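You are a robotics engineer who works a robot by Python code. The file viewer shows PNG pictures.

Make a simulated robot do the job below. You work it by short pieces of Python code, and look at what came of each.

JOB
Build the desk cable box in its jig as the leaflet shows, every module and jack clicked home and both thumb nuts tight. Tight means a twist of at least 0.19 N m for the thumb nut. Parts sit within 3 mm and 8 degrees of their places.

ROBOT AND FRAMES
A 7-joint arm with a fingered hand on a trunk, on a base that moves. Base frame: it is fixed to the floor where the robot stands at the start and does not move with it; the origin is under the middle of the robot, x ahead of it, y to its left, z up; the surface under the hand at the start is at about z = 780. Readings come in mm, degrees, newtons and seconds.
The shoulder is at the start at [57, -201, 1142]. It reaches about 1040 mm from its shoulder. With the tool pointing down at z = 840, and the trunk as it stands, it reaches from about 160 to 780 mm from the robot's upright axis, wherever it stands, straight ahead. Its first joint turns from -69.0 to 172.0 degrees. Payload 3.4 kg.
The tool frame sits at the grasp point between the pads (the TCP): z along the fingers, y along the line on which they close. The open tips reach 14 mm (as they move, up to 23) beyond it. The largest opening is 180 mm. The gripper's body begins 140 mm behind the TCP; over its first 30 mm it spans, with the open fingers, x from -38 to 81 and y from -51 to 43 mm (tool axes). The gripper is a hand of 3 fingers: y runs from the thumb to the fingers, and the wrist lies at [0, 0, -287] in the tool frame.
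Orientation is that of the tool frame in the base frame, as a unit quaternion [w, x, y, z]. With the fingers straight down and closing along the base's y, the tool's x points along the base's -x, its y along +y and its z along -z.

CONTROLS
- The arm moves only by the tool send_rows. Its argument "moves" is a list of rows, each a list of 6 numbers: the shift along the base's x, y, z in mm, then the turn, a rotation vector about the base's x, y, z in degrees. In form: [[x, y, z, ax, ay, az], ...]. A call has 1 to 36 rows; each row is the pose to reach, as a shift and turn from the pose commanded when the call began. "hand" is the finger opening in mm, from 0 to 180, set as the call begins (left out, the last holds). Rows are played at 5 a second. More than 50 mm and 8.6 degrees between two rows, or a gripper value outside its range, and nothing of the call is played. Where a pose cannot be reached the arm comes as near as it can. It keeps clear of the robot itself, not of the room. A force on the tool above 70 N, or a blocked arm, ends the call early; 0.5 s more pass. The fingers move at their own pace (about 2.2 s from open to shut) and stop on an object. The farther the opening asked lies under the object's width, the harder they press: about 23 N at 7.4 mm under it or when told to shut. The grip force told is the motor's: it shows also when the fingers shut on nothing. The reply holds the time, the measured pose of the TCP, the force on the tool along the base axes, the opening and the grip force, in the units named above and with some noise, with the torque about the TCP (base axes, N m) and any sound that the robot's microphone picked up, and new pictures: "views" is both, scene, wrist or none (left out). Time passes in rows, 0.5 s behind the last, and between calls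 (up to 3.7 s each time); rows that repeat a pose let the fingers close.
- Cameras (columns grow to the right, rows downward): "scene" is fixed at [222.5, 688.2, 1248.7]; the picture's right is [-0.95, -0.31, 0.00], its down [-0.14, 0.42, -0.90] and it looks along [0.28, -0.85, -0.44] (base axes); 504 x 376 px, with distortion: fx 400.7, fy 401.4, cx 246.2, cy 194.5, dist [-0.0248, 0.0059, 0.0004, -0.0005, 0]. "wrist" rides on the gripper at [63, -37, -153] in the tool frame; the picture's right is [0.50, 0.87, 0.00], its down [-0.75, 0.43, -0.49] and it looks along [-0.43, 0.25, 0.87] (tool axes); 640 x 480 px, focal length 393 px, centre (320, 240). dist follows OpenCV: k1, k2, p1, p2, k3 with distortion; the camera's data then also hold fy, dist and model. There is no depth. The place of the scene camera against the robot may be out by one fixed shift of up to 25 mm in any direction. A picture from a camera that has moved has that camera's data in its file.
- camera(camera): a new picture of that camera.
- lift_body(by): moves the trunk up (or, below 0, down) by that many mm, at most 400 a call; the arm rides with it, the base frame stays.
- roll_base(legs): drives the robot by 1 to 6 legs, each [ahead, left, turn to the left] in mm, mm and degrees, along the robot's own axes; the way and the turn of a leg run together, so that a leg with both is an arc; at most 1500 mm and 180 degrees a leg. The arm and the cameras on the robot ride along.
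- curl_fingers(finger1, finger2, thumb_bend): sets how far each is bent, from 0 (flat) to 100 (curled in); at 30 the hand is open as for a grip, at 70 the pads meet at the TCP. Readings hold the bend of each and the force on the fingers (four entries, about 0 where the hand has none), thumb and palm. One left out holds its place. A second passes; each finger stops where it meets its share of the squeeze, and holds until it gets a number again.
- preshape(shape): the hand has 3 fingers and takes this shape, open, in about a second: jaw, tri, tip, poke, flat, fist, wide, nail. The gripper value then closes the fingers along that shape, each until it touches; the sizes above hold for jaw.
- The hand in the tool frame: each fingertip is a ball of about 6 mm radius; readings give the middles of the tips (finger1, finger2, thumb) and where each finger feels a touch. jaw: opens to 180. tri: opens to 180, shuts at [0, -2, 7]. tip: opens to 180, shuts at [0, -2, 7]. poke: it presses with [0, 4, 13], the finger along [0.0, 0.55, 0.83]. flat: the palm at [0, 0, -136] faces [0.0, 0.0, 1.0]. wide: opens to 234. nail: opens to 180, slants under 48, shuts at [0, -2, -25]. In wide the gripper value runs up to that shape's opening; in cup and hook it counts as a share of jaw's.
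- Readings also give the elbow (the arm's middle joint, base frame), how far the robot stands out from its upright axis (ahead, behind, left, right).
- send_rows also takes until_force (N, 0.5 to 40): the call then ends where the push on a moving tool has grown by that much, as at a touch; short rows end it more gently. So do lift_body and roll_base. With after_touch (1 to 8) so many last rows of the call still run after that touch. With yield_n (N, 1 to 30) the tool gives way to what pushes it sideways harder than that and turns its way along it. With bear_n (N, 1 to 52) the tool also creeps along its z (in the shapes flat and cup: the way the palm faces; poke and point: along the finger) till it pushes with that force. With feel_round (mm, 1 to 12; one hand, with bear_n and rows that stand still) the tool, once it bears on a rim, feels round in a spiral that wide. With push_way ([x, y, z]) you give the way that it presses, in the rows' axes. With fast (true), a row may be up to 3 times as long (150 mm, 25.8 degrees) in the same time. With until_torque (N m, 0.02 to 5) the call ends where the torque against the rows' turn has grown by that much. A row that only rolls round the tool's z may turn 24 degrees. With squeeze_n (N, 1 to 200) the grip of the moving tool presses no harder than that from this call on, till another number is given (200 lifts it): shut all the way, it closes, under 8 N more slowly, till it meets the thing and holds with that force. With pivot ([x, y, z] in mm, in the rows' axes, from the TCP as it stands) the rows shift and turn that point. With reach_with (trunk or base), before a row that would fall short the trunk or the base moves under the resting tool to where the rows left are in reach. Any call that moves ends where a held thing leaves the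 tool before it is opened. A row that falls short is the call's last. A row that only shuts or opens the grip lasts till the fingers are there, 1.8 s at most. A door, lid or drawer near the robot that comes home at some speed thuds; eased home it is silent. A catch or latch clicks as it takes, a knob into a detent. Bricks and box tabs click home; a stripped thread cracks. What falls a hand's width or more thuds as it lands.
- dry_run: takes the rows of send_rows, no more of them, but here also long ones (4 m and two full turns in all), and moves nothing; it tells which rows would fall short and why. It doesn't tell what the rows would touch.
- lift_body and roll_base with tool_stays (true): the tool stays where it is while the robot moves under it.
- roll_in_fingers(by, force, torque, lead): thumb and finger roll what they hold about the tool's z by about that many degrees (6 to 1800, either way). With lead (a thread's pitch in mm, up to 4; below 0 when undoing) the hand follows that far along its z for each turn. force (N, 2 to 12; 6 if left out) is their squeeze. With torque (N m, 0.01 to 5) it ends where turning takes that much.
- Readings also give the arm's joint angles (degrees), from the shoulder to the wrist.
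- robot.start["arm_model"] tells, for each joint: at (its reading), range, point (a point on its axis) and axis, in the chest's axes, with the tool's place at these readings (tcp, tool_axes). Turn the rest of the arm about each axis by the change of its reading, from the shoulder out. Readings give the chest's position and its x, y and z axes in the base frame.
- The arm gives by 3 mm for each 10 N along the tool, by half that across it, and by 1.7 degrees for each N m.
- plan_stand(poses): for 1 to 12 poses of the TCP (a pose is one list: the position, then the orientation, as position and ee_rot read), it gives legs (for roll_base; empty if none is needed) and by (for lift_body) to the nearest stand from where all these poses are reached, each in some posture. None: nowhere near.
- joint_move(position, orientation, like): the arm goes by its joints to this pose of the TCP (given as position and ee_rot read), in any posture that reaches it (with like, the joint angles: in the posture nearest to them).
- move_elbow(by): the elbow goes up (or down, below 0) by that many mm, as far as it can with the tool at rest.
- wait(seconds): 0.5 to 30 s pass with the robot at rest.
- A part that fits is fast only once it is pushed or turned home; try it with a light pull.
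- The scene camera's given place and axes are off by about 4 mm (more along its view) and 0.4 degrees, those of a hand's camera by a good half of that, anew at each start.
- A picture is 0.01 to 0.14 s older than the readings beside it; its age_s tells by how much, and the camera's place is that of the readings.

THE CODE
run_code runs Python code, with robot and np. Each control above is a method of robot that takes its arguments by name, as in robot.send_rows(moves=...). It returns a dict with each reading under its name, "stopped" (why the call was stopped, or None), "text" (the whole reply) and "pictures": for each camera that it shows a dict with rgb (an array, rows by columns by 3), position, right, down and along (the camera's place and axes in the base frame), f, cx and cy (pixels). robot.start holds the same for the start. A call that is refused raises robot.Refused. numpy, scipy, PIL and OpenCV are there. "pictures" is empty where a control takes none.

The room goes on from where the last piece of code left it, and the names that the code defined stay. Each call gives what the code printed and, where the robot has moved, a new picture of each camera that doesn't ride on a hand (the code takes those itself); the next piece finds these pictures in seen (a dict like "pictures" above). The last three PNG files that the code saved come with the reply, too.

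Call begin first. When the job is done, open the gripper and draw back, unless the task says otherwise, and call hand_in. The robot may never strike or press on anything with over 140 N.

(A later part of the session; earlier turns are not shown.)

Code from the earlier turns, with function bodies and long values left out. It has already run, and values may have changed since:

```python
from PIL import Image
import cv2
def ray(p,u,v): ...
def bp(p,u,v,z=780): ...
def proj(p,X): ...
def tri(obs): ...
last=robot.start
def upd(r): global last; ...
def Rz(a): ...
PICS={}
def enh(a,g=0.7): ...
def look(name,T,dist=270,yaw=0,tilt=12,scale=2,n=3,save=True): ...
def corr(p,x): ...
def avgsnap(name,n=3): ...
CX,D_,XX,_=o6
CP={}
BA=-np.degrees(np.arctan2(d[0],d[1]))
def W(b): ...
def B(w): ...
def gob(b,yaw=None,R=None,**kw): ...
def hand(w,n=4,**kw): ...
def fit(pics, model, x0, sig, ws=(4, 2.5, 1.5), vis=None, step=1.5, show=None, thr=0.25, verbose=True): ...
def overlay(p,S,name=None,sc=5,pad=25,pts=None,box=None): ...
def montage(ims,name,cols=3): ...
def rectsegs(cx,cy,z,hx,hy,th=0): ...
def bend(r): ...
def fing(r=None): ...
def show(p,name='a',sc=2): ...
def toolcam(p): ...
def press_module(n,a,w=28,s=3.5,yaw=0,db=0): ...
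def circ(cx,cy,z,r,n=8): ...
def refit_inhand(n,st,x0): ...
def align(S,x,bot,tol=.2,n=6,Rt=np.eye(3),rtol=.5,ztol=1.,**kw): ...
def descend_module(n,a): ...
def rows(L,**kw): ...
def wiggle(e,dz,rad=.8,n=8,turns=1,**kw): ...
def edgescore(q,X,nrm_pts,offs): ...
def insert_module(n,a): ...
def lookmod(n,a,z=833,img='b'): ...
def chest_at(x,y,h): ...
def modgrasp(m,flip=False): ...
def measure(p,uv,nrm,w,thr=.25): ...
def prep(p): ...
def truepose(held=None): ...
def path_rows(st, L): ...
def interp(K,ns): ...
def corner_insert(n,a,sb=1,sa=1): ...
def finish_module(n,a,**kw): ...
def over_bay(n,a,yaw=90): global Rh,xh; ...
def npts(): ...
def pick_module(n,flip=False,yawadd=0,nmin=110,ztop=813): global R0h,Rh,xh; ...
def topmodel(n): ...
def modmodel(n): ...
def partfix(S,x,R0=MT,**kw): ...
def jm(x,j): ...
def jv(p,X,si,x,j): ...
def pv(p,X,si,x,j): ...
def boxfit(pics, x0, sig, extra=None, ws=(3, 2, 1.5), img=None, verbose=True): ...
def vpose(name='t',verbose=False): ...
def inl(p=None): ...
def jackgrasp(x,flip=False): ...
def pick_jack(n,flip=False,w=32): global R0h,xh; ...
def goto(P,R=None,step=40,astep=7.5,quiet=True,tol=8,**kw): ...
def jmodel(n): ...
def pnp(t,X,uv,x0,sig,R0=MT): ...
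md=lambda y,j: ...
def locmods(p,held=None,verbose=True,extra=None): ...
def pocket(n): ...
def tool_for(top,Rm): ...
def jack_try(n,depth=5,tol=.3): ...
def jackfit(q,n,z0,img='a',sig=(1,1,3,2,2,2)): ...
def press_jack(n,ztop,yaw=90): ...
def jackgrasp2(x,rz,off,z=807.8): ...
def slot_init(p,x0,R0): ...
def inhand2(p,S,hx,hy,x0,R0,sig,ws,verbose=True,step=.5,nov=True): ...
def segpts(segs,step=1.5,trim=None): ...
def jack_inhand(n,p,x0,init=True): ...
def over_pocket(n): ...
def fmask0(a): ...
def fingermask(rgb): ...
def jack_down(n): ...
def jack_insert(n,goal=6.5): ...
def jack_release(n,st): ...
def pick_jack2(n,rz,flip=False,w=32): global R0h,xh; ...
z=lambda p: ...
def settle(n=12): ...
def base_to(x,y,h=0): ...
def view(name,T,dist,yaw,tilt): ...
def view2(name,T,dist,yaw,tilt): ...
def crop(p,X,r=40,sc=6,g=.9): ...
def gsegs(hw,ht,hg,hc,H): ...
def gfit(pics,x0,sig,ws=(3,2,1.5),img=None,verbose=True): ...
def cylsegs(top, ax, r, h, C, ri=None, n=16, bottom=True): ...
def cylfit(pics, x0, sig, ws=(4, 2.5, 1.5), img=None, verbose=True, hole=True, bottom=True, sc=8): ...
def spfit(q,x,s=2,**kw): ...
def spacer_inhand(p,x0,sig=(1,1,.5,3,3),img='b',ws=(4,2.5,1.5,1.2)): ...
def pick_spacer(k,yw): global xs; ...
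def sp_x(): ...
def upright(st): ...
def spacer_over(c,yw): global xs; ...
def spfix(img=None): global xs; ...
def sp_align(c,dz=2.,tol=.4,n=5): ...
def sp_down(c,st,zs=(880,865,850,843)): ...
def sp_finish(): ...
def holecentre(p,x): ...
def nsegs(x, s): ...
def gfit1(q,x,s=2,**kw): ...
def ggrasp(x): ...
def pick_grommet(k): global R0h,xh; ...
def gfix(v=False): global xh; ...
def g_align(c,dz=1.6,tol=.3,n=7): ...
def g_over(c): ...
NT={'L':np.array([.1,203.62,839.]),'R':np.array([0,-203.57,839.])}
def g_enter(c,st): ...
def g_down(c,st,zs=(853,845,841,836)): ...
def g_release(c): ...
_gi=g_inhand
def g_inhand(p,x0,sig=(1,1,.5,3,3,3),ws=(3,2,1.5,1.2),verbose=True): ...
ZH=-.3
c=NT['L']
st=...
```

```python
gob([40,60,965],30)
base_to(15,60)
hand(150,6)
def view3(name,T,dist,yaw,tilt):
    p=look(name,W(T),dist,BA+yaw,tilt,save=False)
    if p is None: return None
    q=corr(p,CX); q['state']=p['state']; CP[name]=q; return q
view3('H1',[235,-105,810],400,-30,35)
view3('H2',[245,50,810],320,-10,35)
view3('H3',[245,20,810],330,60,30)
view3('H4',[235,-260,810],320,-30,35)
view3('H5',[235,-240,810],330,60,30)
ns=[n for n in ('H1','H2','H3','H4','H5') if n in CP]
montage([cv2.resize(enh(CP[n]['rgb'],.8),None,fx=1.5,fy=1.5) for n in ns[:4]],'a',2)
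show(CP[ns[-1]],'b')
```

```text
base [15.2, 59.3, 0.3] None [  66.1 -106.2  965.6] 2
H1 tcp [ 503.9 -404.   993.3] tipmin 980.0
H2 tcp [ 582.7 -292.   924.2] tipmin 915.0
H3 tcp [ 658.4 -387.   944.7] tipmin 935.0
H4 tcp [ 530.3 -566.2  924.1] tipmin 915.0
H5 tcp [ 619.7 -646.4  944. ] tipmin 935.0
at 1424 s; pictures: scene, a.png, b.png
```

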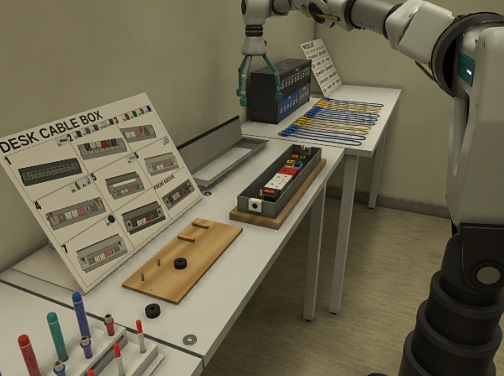

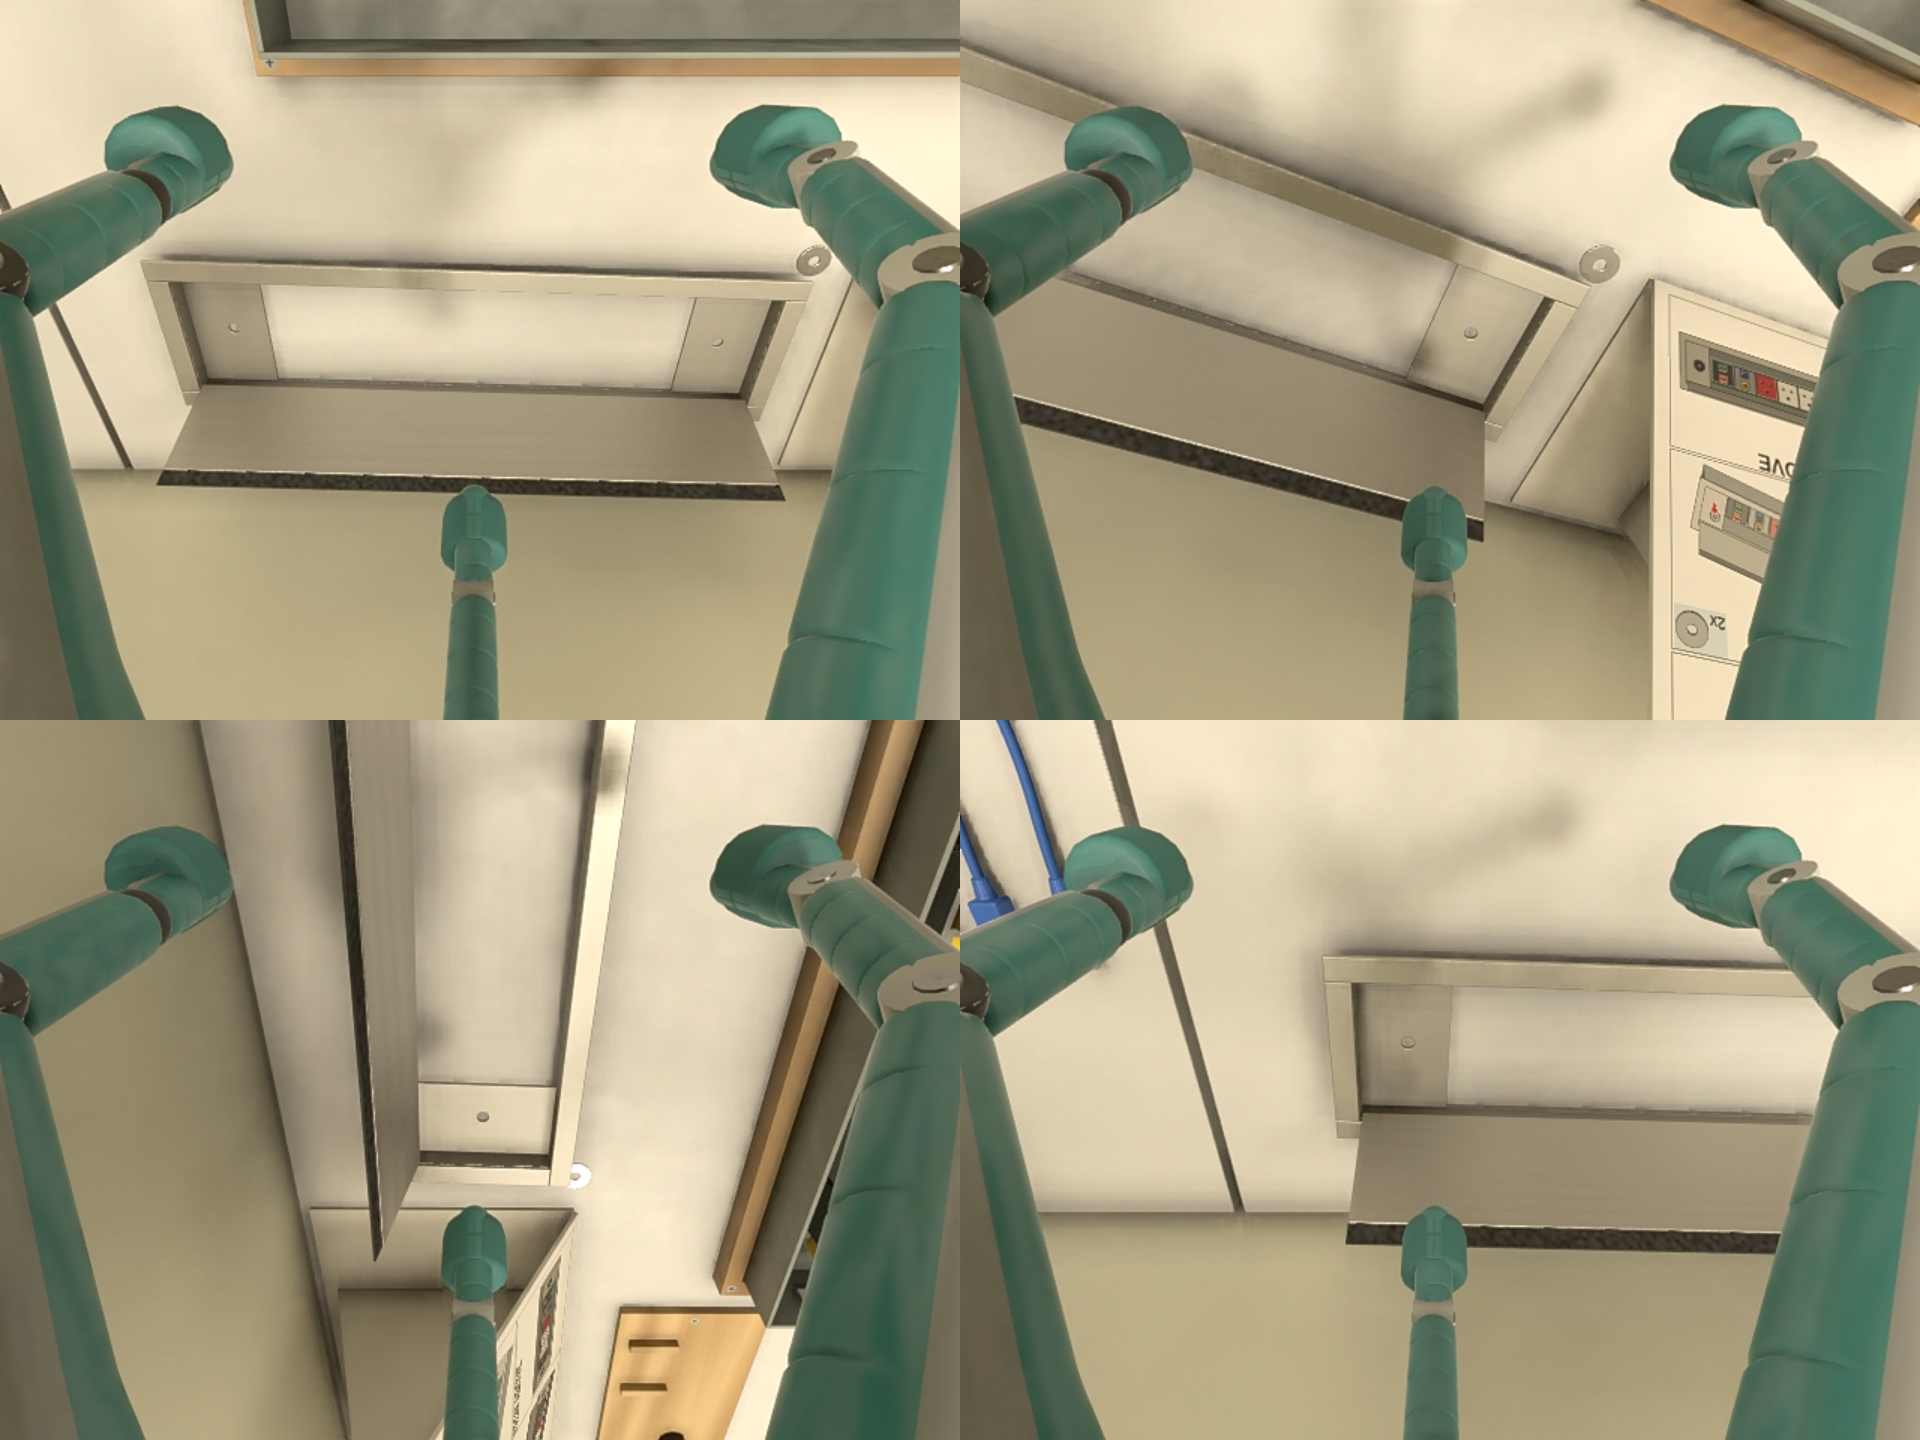

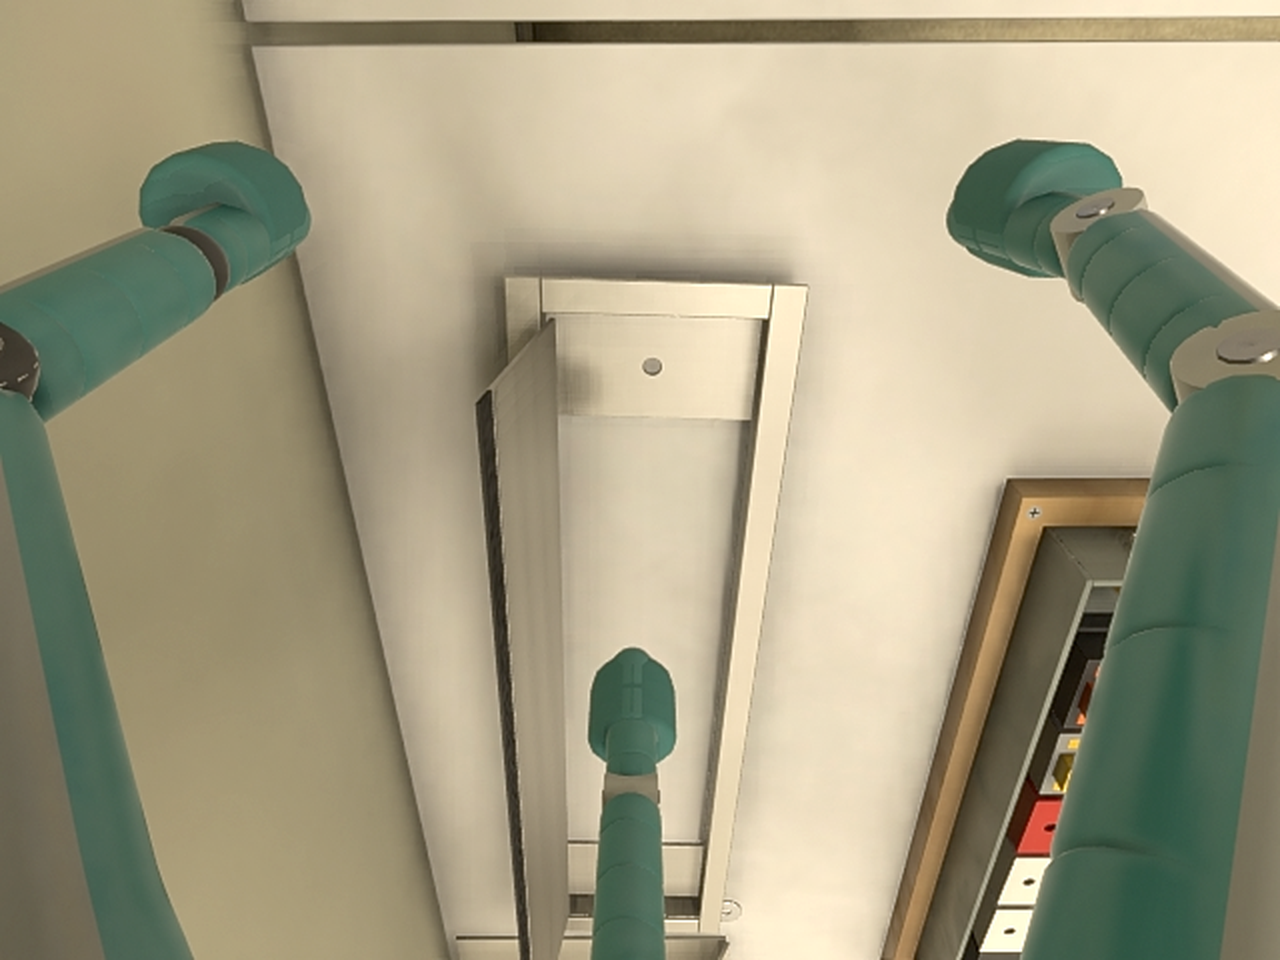

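```python
def zoom(p,x0,y0,x1,y1,sc=6,g=1.0):
    a=p['rgb'][y0:y1,x0:x1].astype(float); lo,hi=np.percentile(a,[.5,99.8]); a=((a-lo)/(hi-lo)).clip(0,1)**g*255
    im=cv2.resize(a.astype(np.uint8),None,fx=sc,fy=sc,interpolation=cv2.INTER_CUBIC)
    for x in range((x0//10+1)*10,x1,10): cv2.line(im,((x-x0)*sc,0),((x-x0)*sc,6),(255,0,0),1); cv2.putText(im,str(x),((x-x0)*sc-10,18),0,.35,(255,0,0),1)
    for y in range((y0//10+1)*10,y1,10): cv2.line(im,(0,(y-y0)*sc),(6,(y-y0)*sc),(255,0,0),1); cv2.putText(im,str(y),(8,(y-y0)*sc+4),0,.35,(255,0,0),1)
    return im
Image.fromarray(zoom(CP['H5'],225,125,415,235,8)).save('a.png')
Image.fromarray(zoom(CP['H4'],230,145,350,360,6)).save('b.png')
Image.fromarray(zoom(CP['H3'],230,225,410,370,8)).save('c.png')
print('wall',B(bp(CP['H5'],125,23,781)),B(bp(CP['H5'],220,470,781)),B(bp(CP['H1'],320,314,781)))
```

```text
wall [ 373.2 -398.7  781. ] [377.6 155.7 781. ] [ 375.  -102.7  781. ]
at 1424 s; pictures: a.png, b.png, c.png
```

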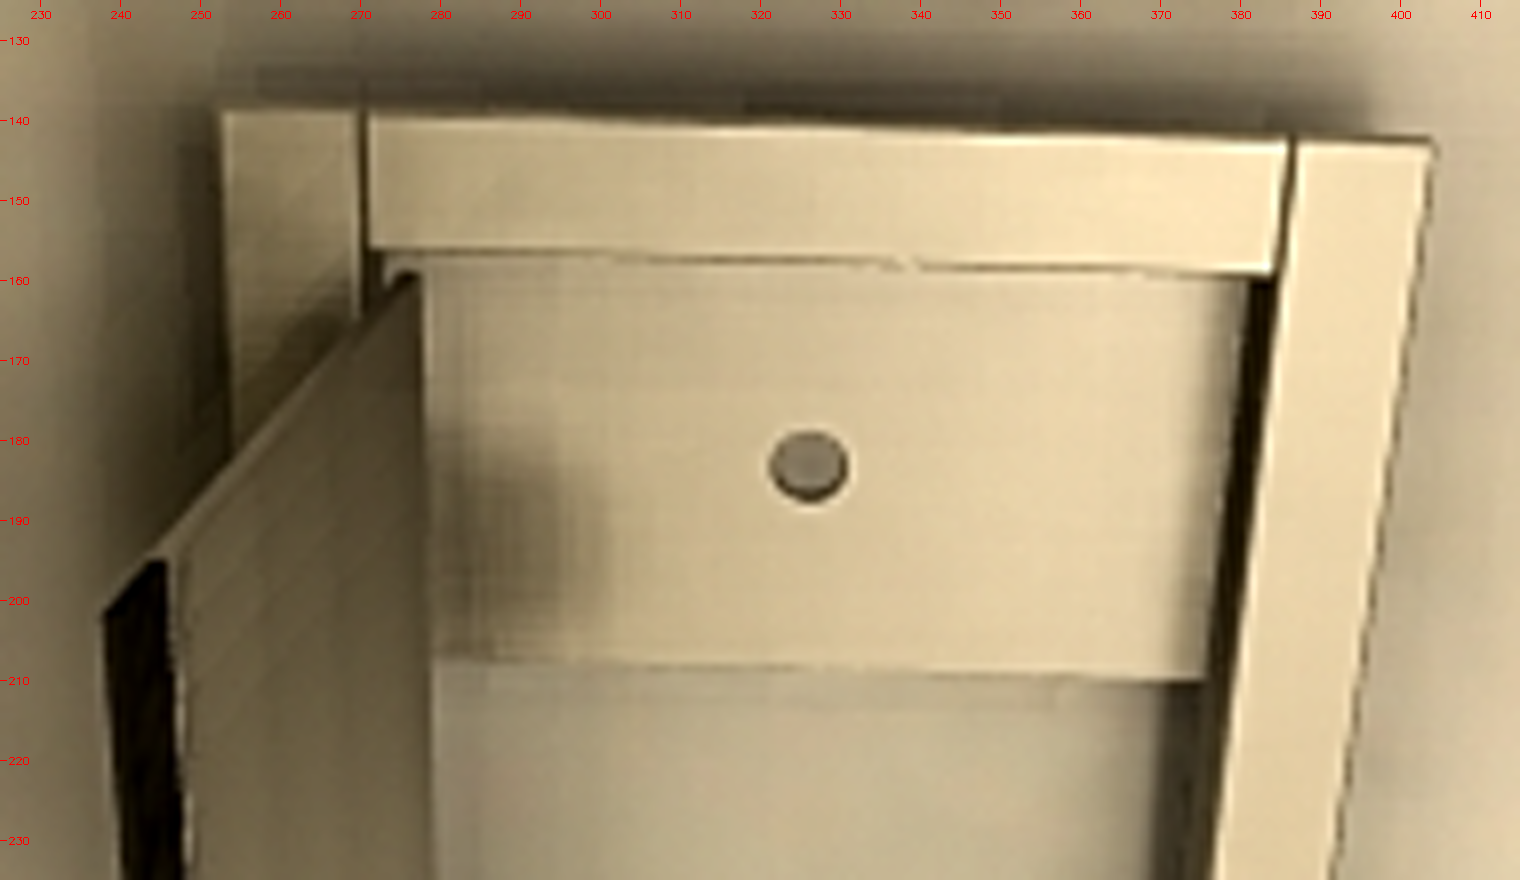

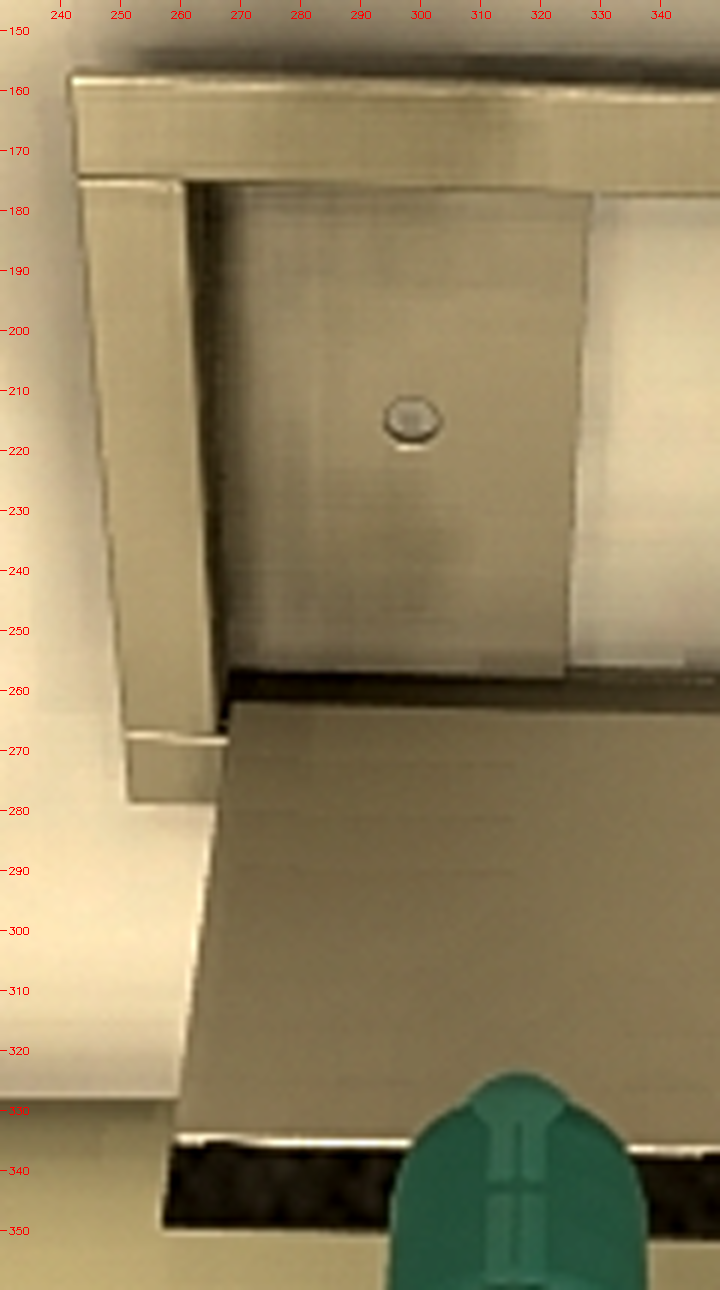

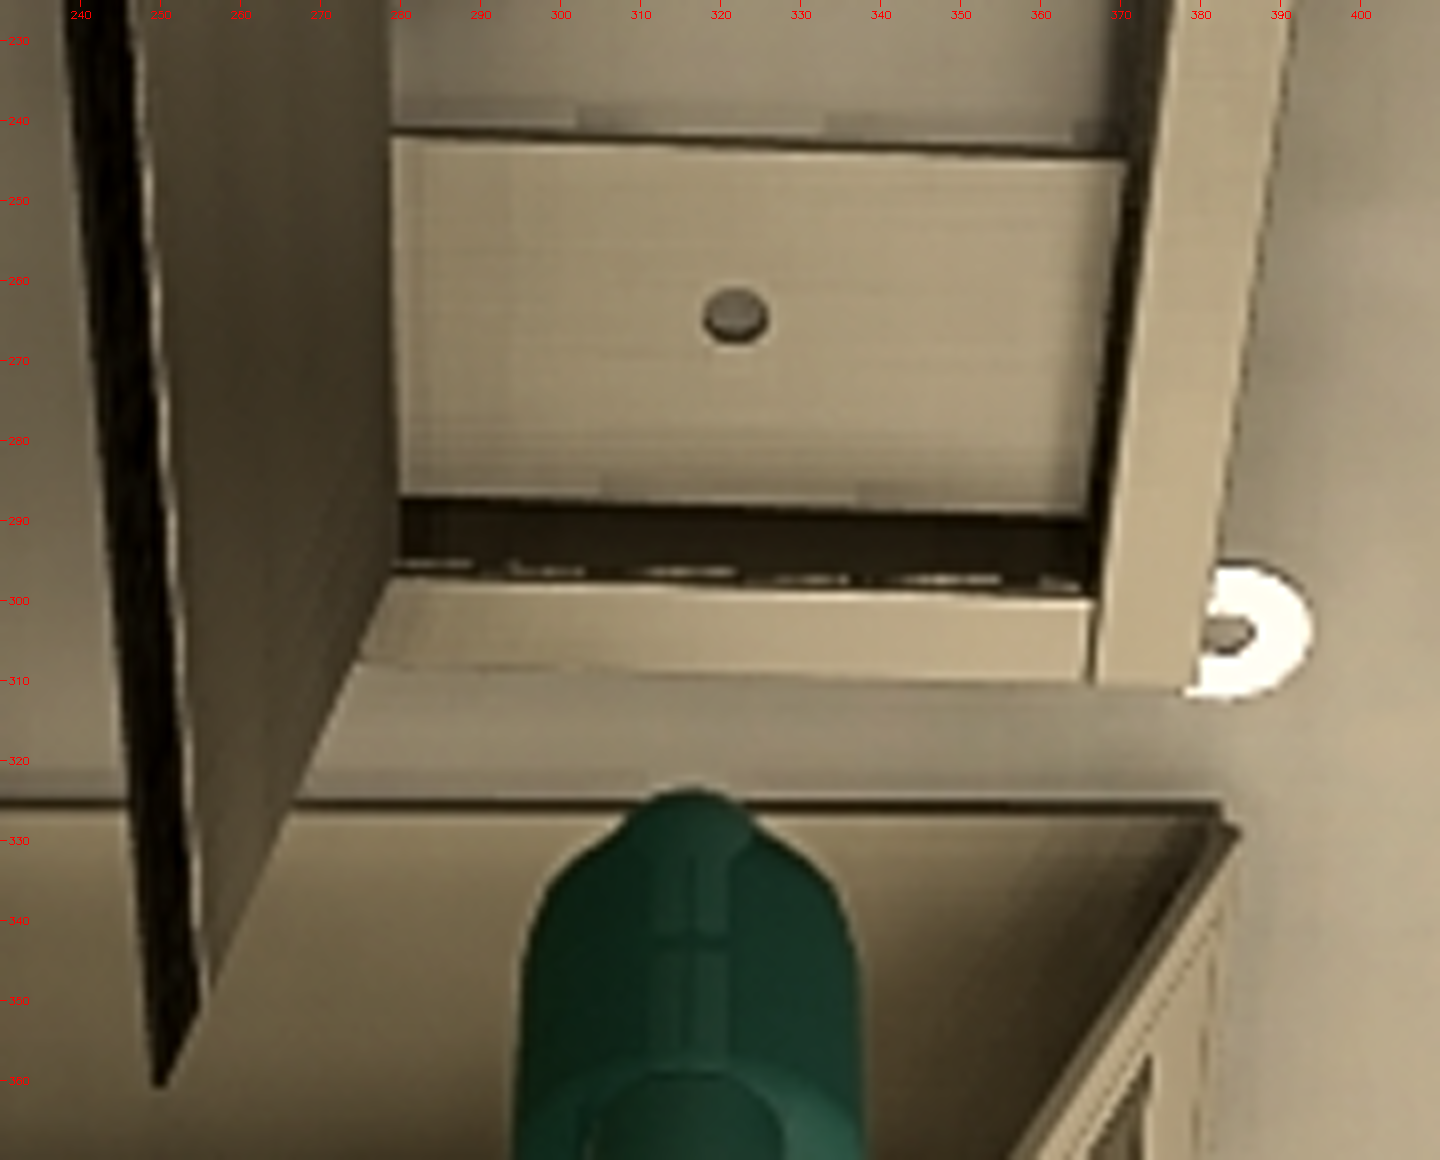

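```python
def T_(*o):
    X,e=tri([(CP[n],u,v) for n,u,v in o]); return B(X),e
pts={'holeR':((326.1,183.3),(298.6,215.0)),'oFR':((404,143),(242,158)),'oBR':((252.8,139),(251.5,278.7)),'iFR':((384.3,159.3),(260.5,175.3)),'iBR':((270.5,156),(265.5,267.5)),'fbR':((277.6,159),(268.3,262)),'ftR':((247.5,195),(259,335)),'brR':((238.5,201),(257,349.5))}
LP={}
for k,(a,b) in pts.items():
    X,e=T_(('H5',)+a,('H4',)+b); LP[k]=X; print(k,X,e)
X,e=T_(('H3',322,264.5),('H2',(1471-960)/1.5,333/1.5)); print('holeL',X,e); LP['holeL']=X
print('plate edge',B(bp(CP['H5'],376,210,783.5)),B(bp(CP['H4'],324,258,783.5)),'back collar bottom',B(bp(CP['H4'],300,257.3,783.5)),'end collar',B(bp(CP['H3'],322,288,783.5)),'front collar',B(bp(CP['H3'],368,265,783.5)))
c=(LP['holeR']+LP['holeL'])/2; d=LP['holeL']-LP['holeR']; th=-np.degrees(np.arctan2(d[0],d[1])); print(c,th,np.linalg.norm(d))
for k in LP: print(k,Rz(-th)@(LP[k]-[c[0],c[1],781]))
```

```text
holeR [ 229.  -277.9  785.2] [0.03, 0.03]
oFR [ 169.4 -317.3  802. ] [0.1, 0.1]
oBR [ 285.2 -321.4  803.7] [0.11, 0.11]
iFR [ 183.5 -304.6  802.1] [0.11, 0.11]
iBR [ 272.7 -307.8  803. ] [0.08, 0.08]
fbR [ 267.4 -305.1  801.9] [0.1, 0.1]
ftR [ 279.5 -305.4  874.5] [0.29, 0.29]
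brR [ 283.3 -305.9  884.9] [0.37, 0.37]
holeL [239.7  69.9 785.4] [0.14, 0.14]
plate edge [ 184.3 -251.6  783.5] [ 277.  -255.7  783.5] back collar bottom [ 276.1 -278.2  783.5] end collar [239.6  99.6 783.5] front collar [195.   71.5 783.5]
[ 234.4 -104.   785.3] -1.7702311740264214 347.92747399000797
holeR [   0.  -174.     4.2]
oFR [ -58.3 -215.2   21. ]
oBR [  57.5 -215.7   22.7]
iFR [ -44.6 -202.1   21.1]
iBR [  44.6 -202.5   22. ]
fbR [  39.2 -199.9   20.9]
ftR [  51.4 -199.8   93.5]
brR [  55.1 -200.2  103.9]
holeL [  0.  174.    4.4]
at 1424 s; pictures: none, as the robot has not moved
```

```python
t=toolcam(CP['H1'])
e=np.array([np.cos(np.radians(30)),np.sin(np.radians(30)),0]); nrm=np.array([e[1],-e[0],0])
def onplane(u,v,off):
    o,d=ray(t,u,v); s=(off-o@nrm)/(d@nrm); X=o+d*s; return np.round([X@e,X[2]],1)
for off in (6,8,10):
    print(off,'closed hinge',onplane(753/2,353/2,off),onplane(930/2,415/2,off+3),'| w60',onplane(907/2,283/2,off),onplane(1112/2,367/2,off+3),'| w150',onplane(1095/2,208/2,off),onplane(1252/2,348/2,off+3))
print(last['fingertips'],last['gripper_width'])
Image.fromarray(cv2.resize(seen['scene']['rgb'][0:130,200:330],None,fx=7,fy=7,interpolation=cv2.INTER_CUBIC)).save('a.png')
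```

```text
6 closed hinge [ 31.  -17.5] [ 49.1 -70.3] | w60 [ 60.  -22.2] [ 67.2 -77.6] | w150 [ 88.  -30.6] [ 76.9 -84.9]
8 closed hinge [ 31.2 -22.6] [ 48.7 -73.6] | w60 [ 59.2 -27.1] [ 66.1 -80.6] | w150 [ 86.3 -35.2] [ 75.4 -87.7]
10 closed hinge [ 31.5 -27.6] [ 48.3 -76.9] | w60 [ 58.4 -31.9] [ 65.1 -83.7] | w150 [ 84.5 -39.8] [ 74.  -90.4]
[[71.0, 40.9, 7.6], [-70.8, 41.1, 6.6], [-0.6, -81.2, 7.3]] 150.7
at 1424 s; pictures: a.png
```

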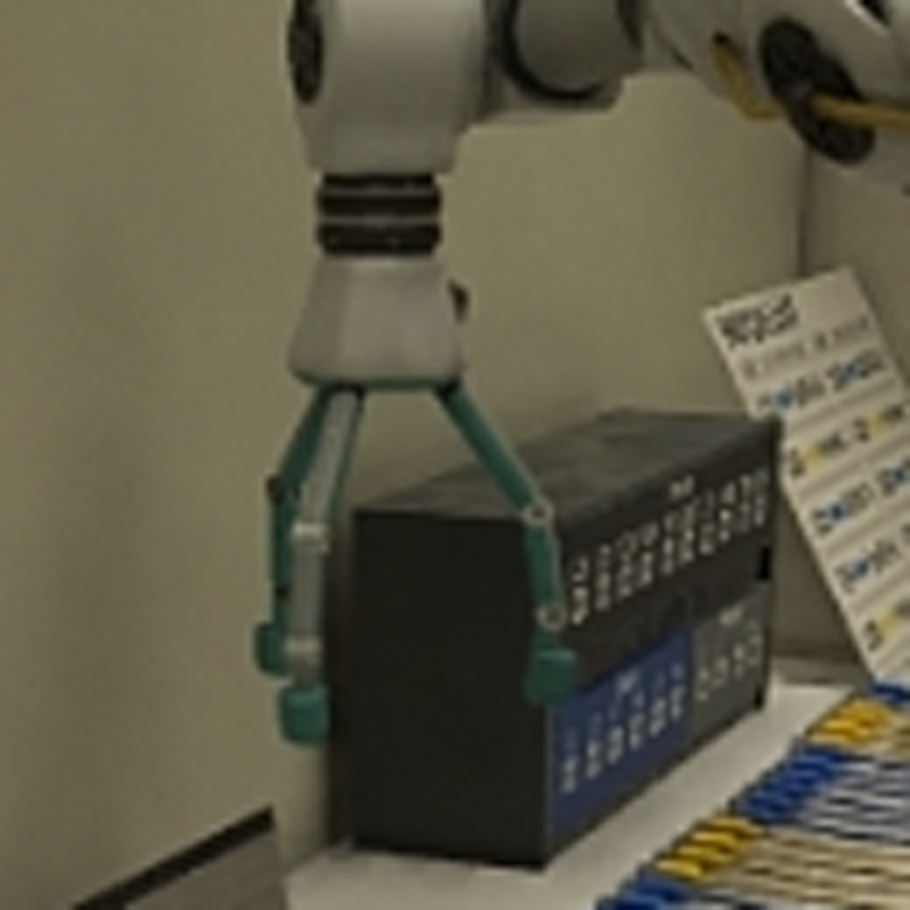

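```python
def onthumb(u,v,off):
    o,d=ray(t,u,v); s=(off-o[0])/d[0]; X=o+d*s; return np.round([-X[1],X[2]],1)
for off in (0,4,8,11):
    print(off,'closed',onthumb(490/2,395/2,off),onthumb(220/2,388/2,off),'w60',onthumb(378/2,345/2,off),onthumb(87/2,355/2,off),'w130',onthumb(172/1.5,208/1.5,off),'w150',onthumb(148/1.5,192/1.5,off))
gob([150,-150,1000],30)
r=upd(robot.curl_fingers(finger1=29,finger2=bend(84),thumb_bend=bend(84))); r=upd(robot.wait(seconds=1)); fing()
r=upd(robot.curl_fingers(finger1=24)); r=upd(robot.wait(seconds=1)); fing()
r=upd(robot.curl_fingers(finger1=18)); r=upd(robot.wait(seconds=1)); fing()
r=upd(robot.curl_fingers(finger1=30,finger2=bend(72),thumb_bend=bend(72))); r=upd(robot.wait(seconds=1)); fing()
p=avgsnap('t'); show(p)
s=robot.camera(camera='scene')['pictures']['scene']; u=proj(s,last['position']).astype(int); x0,y0=max(0,u[0]-60),max(0,u[1]-90)
Image.fromarray(cv2.resize(s['rgb'][y0:y0+120,x0:x0+120],None,fx=7,fy=7,interpolation=cv2.INTER_CUBIC)).save('b.png')
```

```text
0 closed [ 29.1 -23. ] [ 62.5 -59.1] w60 [ 50.3 -25.4] [ 76.3 -65. ] w130 [ 75.5 -27.8] w150 [ 81.7 -26. ]
4 closed [ 29.4 -31.4] [ 60.7 -65.3] w60 [ 49.3 -33.6] [ 73.7 -70.8] w130 [ 72.9 -35.9] w150 [ 78.7 -34.2]
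8 closed [ 29.7 -39.8] [ 58.9 -71.4] w60 [ 48.3 -41.8] [ 71.  -76.5] w130 [ 70.4 -43.9] w150 [ 75.7 -42.4]
11 closed [ 29.9 -46. ] [ 57.6 -76. ] w60 [ 47.5 -48. ] [ 69.1 -80.8] w130 [ 68.4 -50. ] w150 [ 73.5 -48.5]
  tips [[86.6, 50.6, 6.0], [-74.4, 43.7, 6.8], [0.3, -85.7, 6.3]] touch None ff [0.1, 0.0, 0.0, 0.0, 0.1, 0.0] g 0.0
  tips [[91.3, 52.6, 4.3], [-74.4, 43.7, 6.8], [0.3, -85.7, 6.3]] touch None ff [0.0, 0.1, 0.0, 0.0, 0.0, 0.1] g 0.1
  tips [[99.1, 56.5, 0.3], [-74.4, 43.7, 6.8], [0.3, -85.7, 6.3]] touch None ff [0.0, 0.0, 0.1, 0.1, 0.0, 0.0] g 0.1
  tips [[84.3, 47.1, 6.4], [-64.0, 36.8, 7.0], [0.3, -74.2, 6.0]] touch None ff [0.0, 0.0, 0.0, 0.1, 0.0, 0.1] g 0.1
at 1435 s; pictures: scene, a.png, b.png
```

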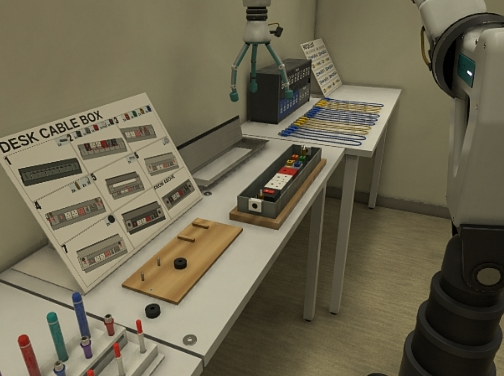

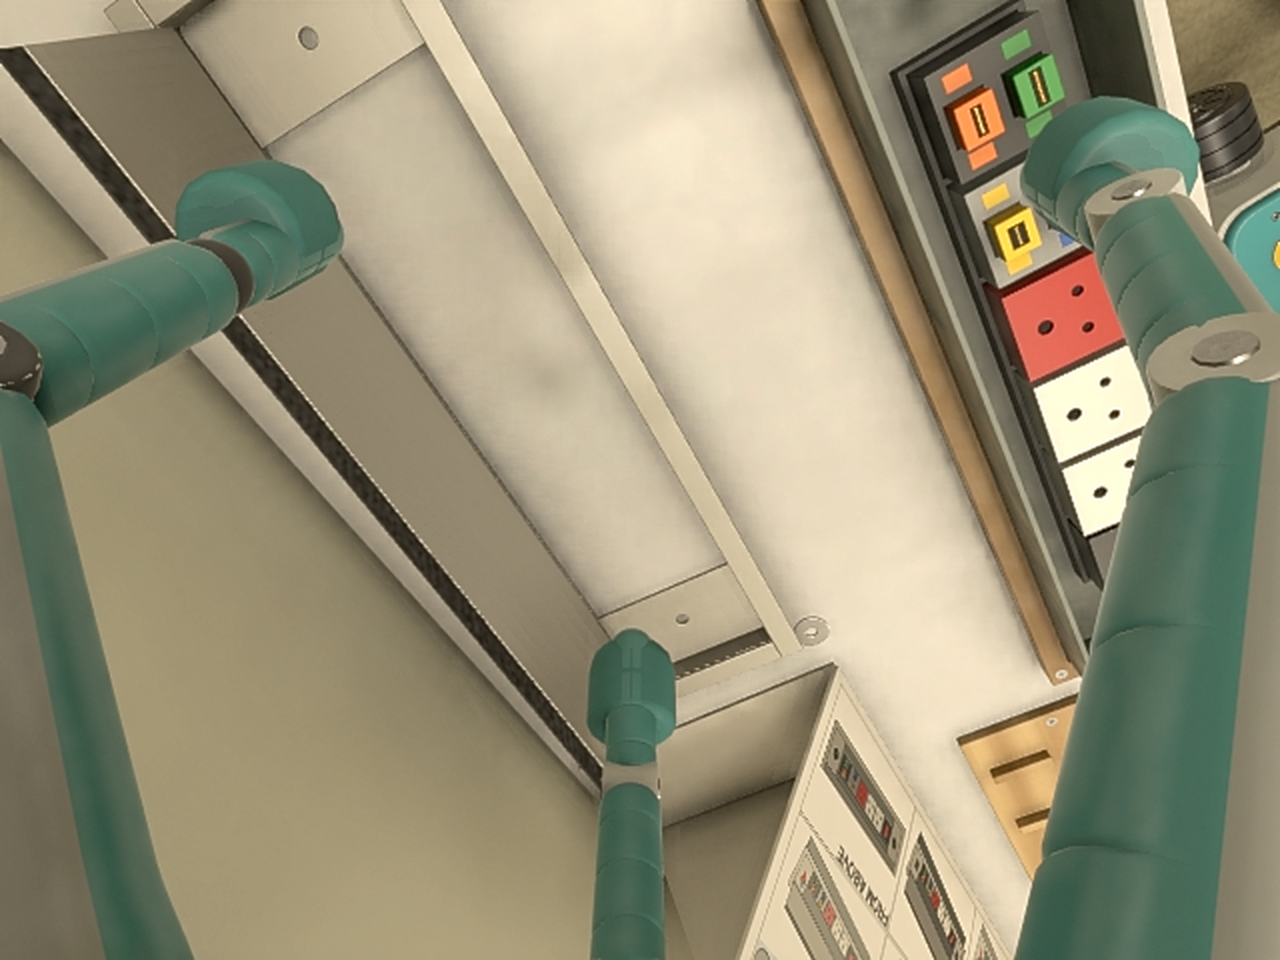

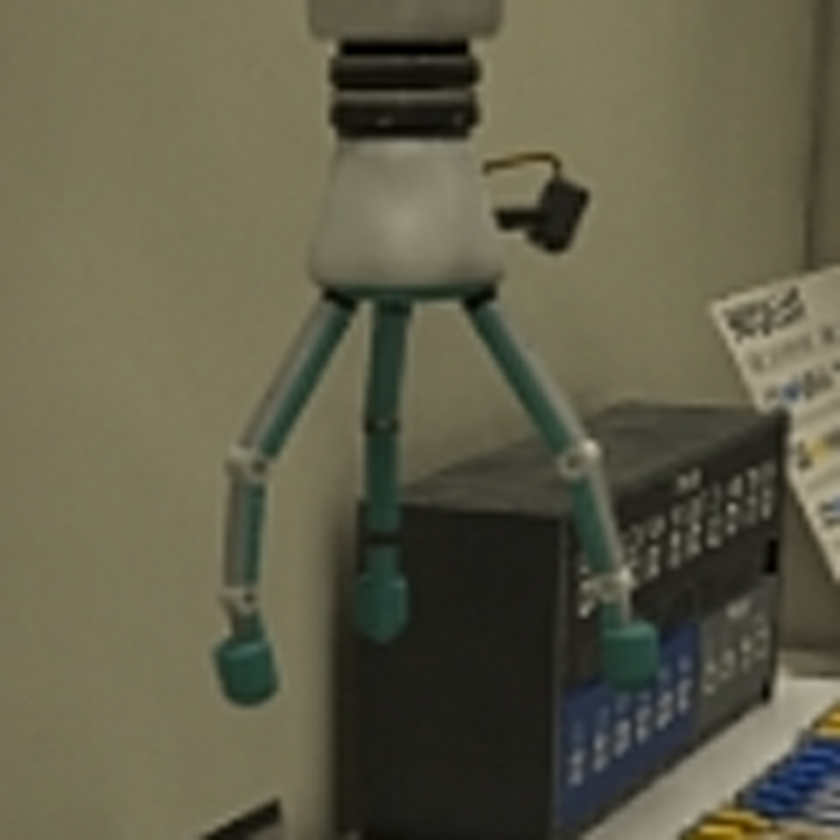

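```python
CP['H6']=corr(PICS['t'],CX)
def lsegs(d):
    ox,oy,ix,iy,zt,zp,py,hr,fx0,fz0,fx1,fz1,fy,bx,bz=d
    S=list(rectsegs(0,0,zt,ox,oy))+list(rectsegs(0,0,zt,ix,iy))       # 0-7
    S+=[[[-ix,py,zp],[ix,py,zp]],[[-ix,-py,zp],[ix,-py,zp]]]            # 8,9
    S+=[[[fx0,-fy,fz0],[fx0,fy,fz0]],[[fx1,-fy,fz1],[fx1,fy,fz1]],[[bx,-fy,bz],[bx,fy,bz]]]   # 10-12
    S+=[[[fx0,fy,fz0],[fx1,fy,fz1]],[[fx0,-fy,fz0],[fx1,-fy,fz1]]]      # 13,14
    return np.concatenate([np.array(S,float),circ(0,174,zp,hr,12),circ(0,-174,zp,hr,12)])
def lidvis(C,X,si,d):
    # C, X in lid frame
    ox,oy,ix,iy,zt,zp,py,hr,fx0,fz0,fx1,fz1,fy,bx,bz=d
    v=np.ones(len(X),bool); D=C-X
    low=X[:,2]<zt-3; s=(zt-X[:,2])/D[:,2]; Y=X+D*s[:,None]
    v&=~low|((abs(Y[:,0])<ix-1.5)&(abs(Y[:,1])<iy-1.5))
    n=np.array([bz-fz0,0,-(bx-fx0)]); n/=np.linalg.norm(n); o=np.array([fx0+1,0,fz0])
    s=((o-X)@n)/(D@n); Y=X+D*s[:,None]
    v&=~((s>0)&(s<1)&(abs(Y[:,1])<fy+2)&(Y[:,2]>fz0-3)&(Y[:,2]<bz+4)&((si<10)|(si>14)))
    return v
LD=np.array([58,215.5,44.6,202.3,20,2.5,149,3.7,39.2,19.5,51.4,92,200,55.1,102.4])
ns=['H1','H2','H3','H4','H5','H6','C1','C2','C4','D10']
pp=[CP[n] for n in ns]
def lpose(x,j): return x[:3]+x[19+3*j:22+3*j],Rz(x[3])
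md=lambda x,j:W(lsegs(x[4:19])@lpose(x,j)[1].T+lpose(x,j)[0])
def vis(p,X,si,x,j):
    o,R=lpose(x,j); return lidvis((B(p['position'])-o)@R,(B(X)-o)@R,si,x[4:19])
x0=np.r_[234.4,-104,782,-1.77,LD,np.zeros(3*len(ns))]
sig=np.r_[2,2,2,1,[1]*5,.01,[2]*9,[.8]*(3*len(ns))]
x=fit(pp,md,x0,sig,ws=(3,2,1.5),vis=vis,step=4,thr=.2)
LX=x.copy(); LD=x[4:19]; print(np.round(x[:4],2),np.round(LD,2).tolist()); print(np.round(x[19:].reshape(-1,3),1))
montage([overlay(pp[j],md(x,j),None,sc=2,box=(100,0,580,400),pts=fit.data[j][2]) for j in (0,4,2,5)],'a',2)
```

```text
fit [234.99, -104.06, 780.06, -2.01, 59.03, 215.88, 45.81, 202.56, 19.82, 2.5, 149.75, 4.15, 39.47, 19.12, 53.09, 91.6, 200.03, 56.16, 102.21, -0.87, -0.18, 1.61, -0.37, 0.29, 1.16, -1.13, 2.16, -0.5, 0.45, 0.21, 1.93, 0.18, 1.4, -0.71, -0.54, -0.84, 0.93, 0.25, -0.13, 0.18, 0.14, -1.76, -3.22, 0.46, -0.78, -0.76, 1.52, -0.38, -0.93] n 4318 med 0.21 sd [0.26, 0.25, 0.27, 0.0, 0.04, 0.06, 0.04, 0.05, 0.08, 0.01, 0.05, 0.03, 0.05, 0.1, 0.06, 0.1, 0.06, 0.07, 0.1, 0.26, 0.25, 0.26, 0.26, 0.26, 0.27, 0.26, 0.28, 0.28, 0.26, 0.26, 0.27, 0.26, 0.26, 0.28, 0.25, 0.26, 0.26, 0.25, 0.26, 0.27, 0.25, 0.27, 0.34, 0.26, 0.27, 0.29, 0.28, 0.26, 0.28]
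[ 235.  -104.1  780.1   -2. ] [59.03, 215.88, 45.81, 202.56, 19.82, 2.5, 149.75, 4.15, 39.47, 19.12, 53.09, 91.6, 200.03, 56.16, 102.21]
[[-0.9 -0.2  1.6]
 [-0.4  0.3  1.2]
 [-1.1  2.2 -0.5]
 [ 0.5  0.2  1.9]
 [ 0.2  1.4 -0.7]
 [-0.5 -0.8  0.9]
 [ 0.2 -0.1  0.2]
 [ 0.1 -1.8 -3.2]
 [ 0.5 -0.8 -0.8]
 [ 1.5 -0.4 -0.9]]
at 1435 s; pictures: a.png
```

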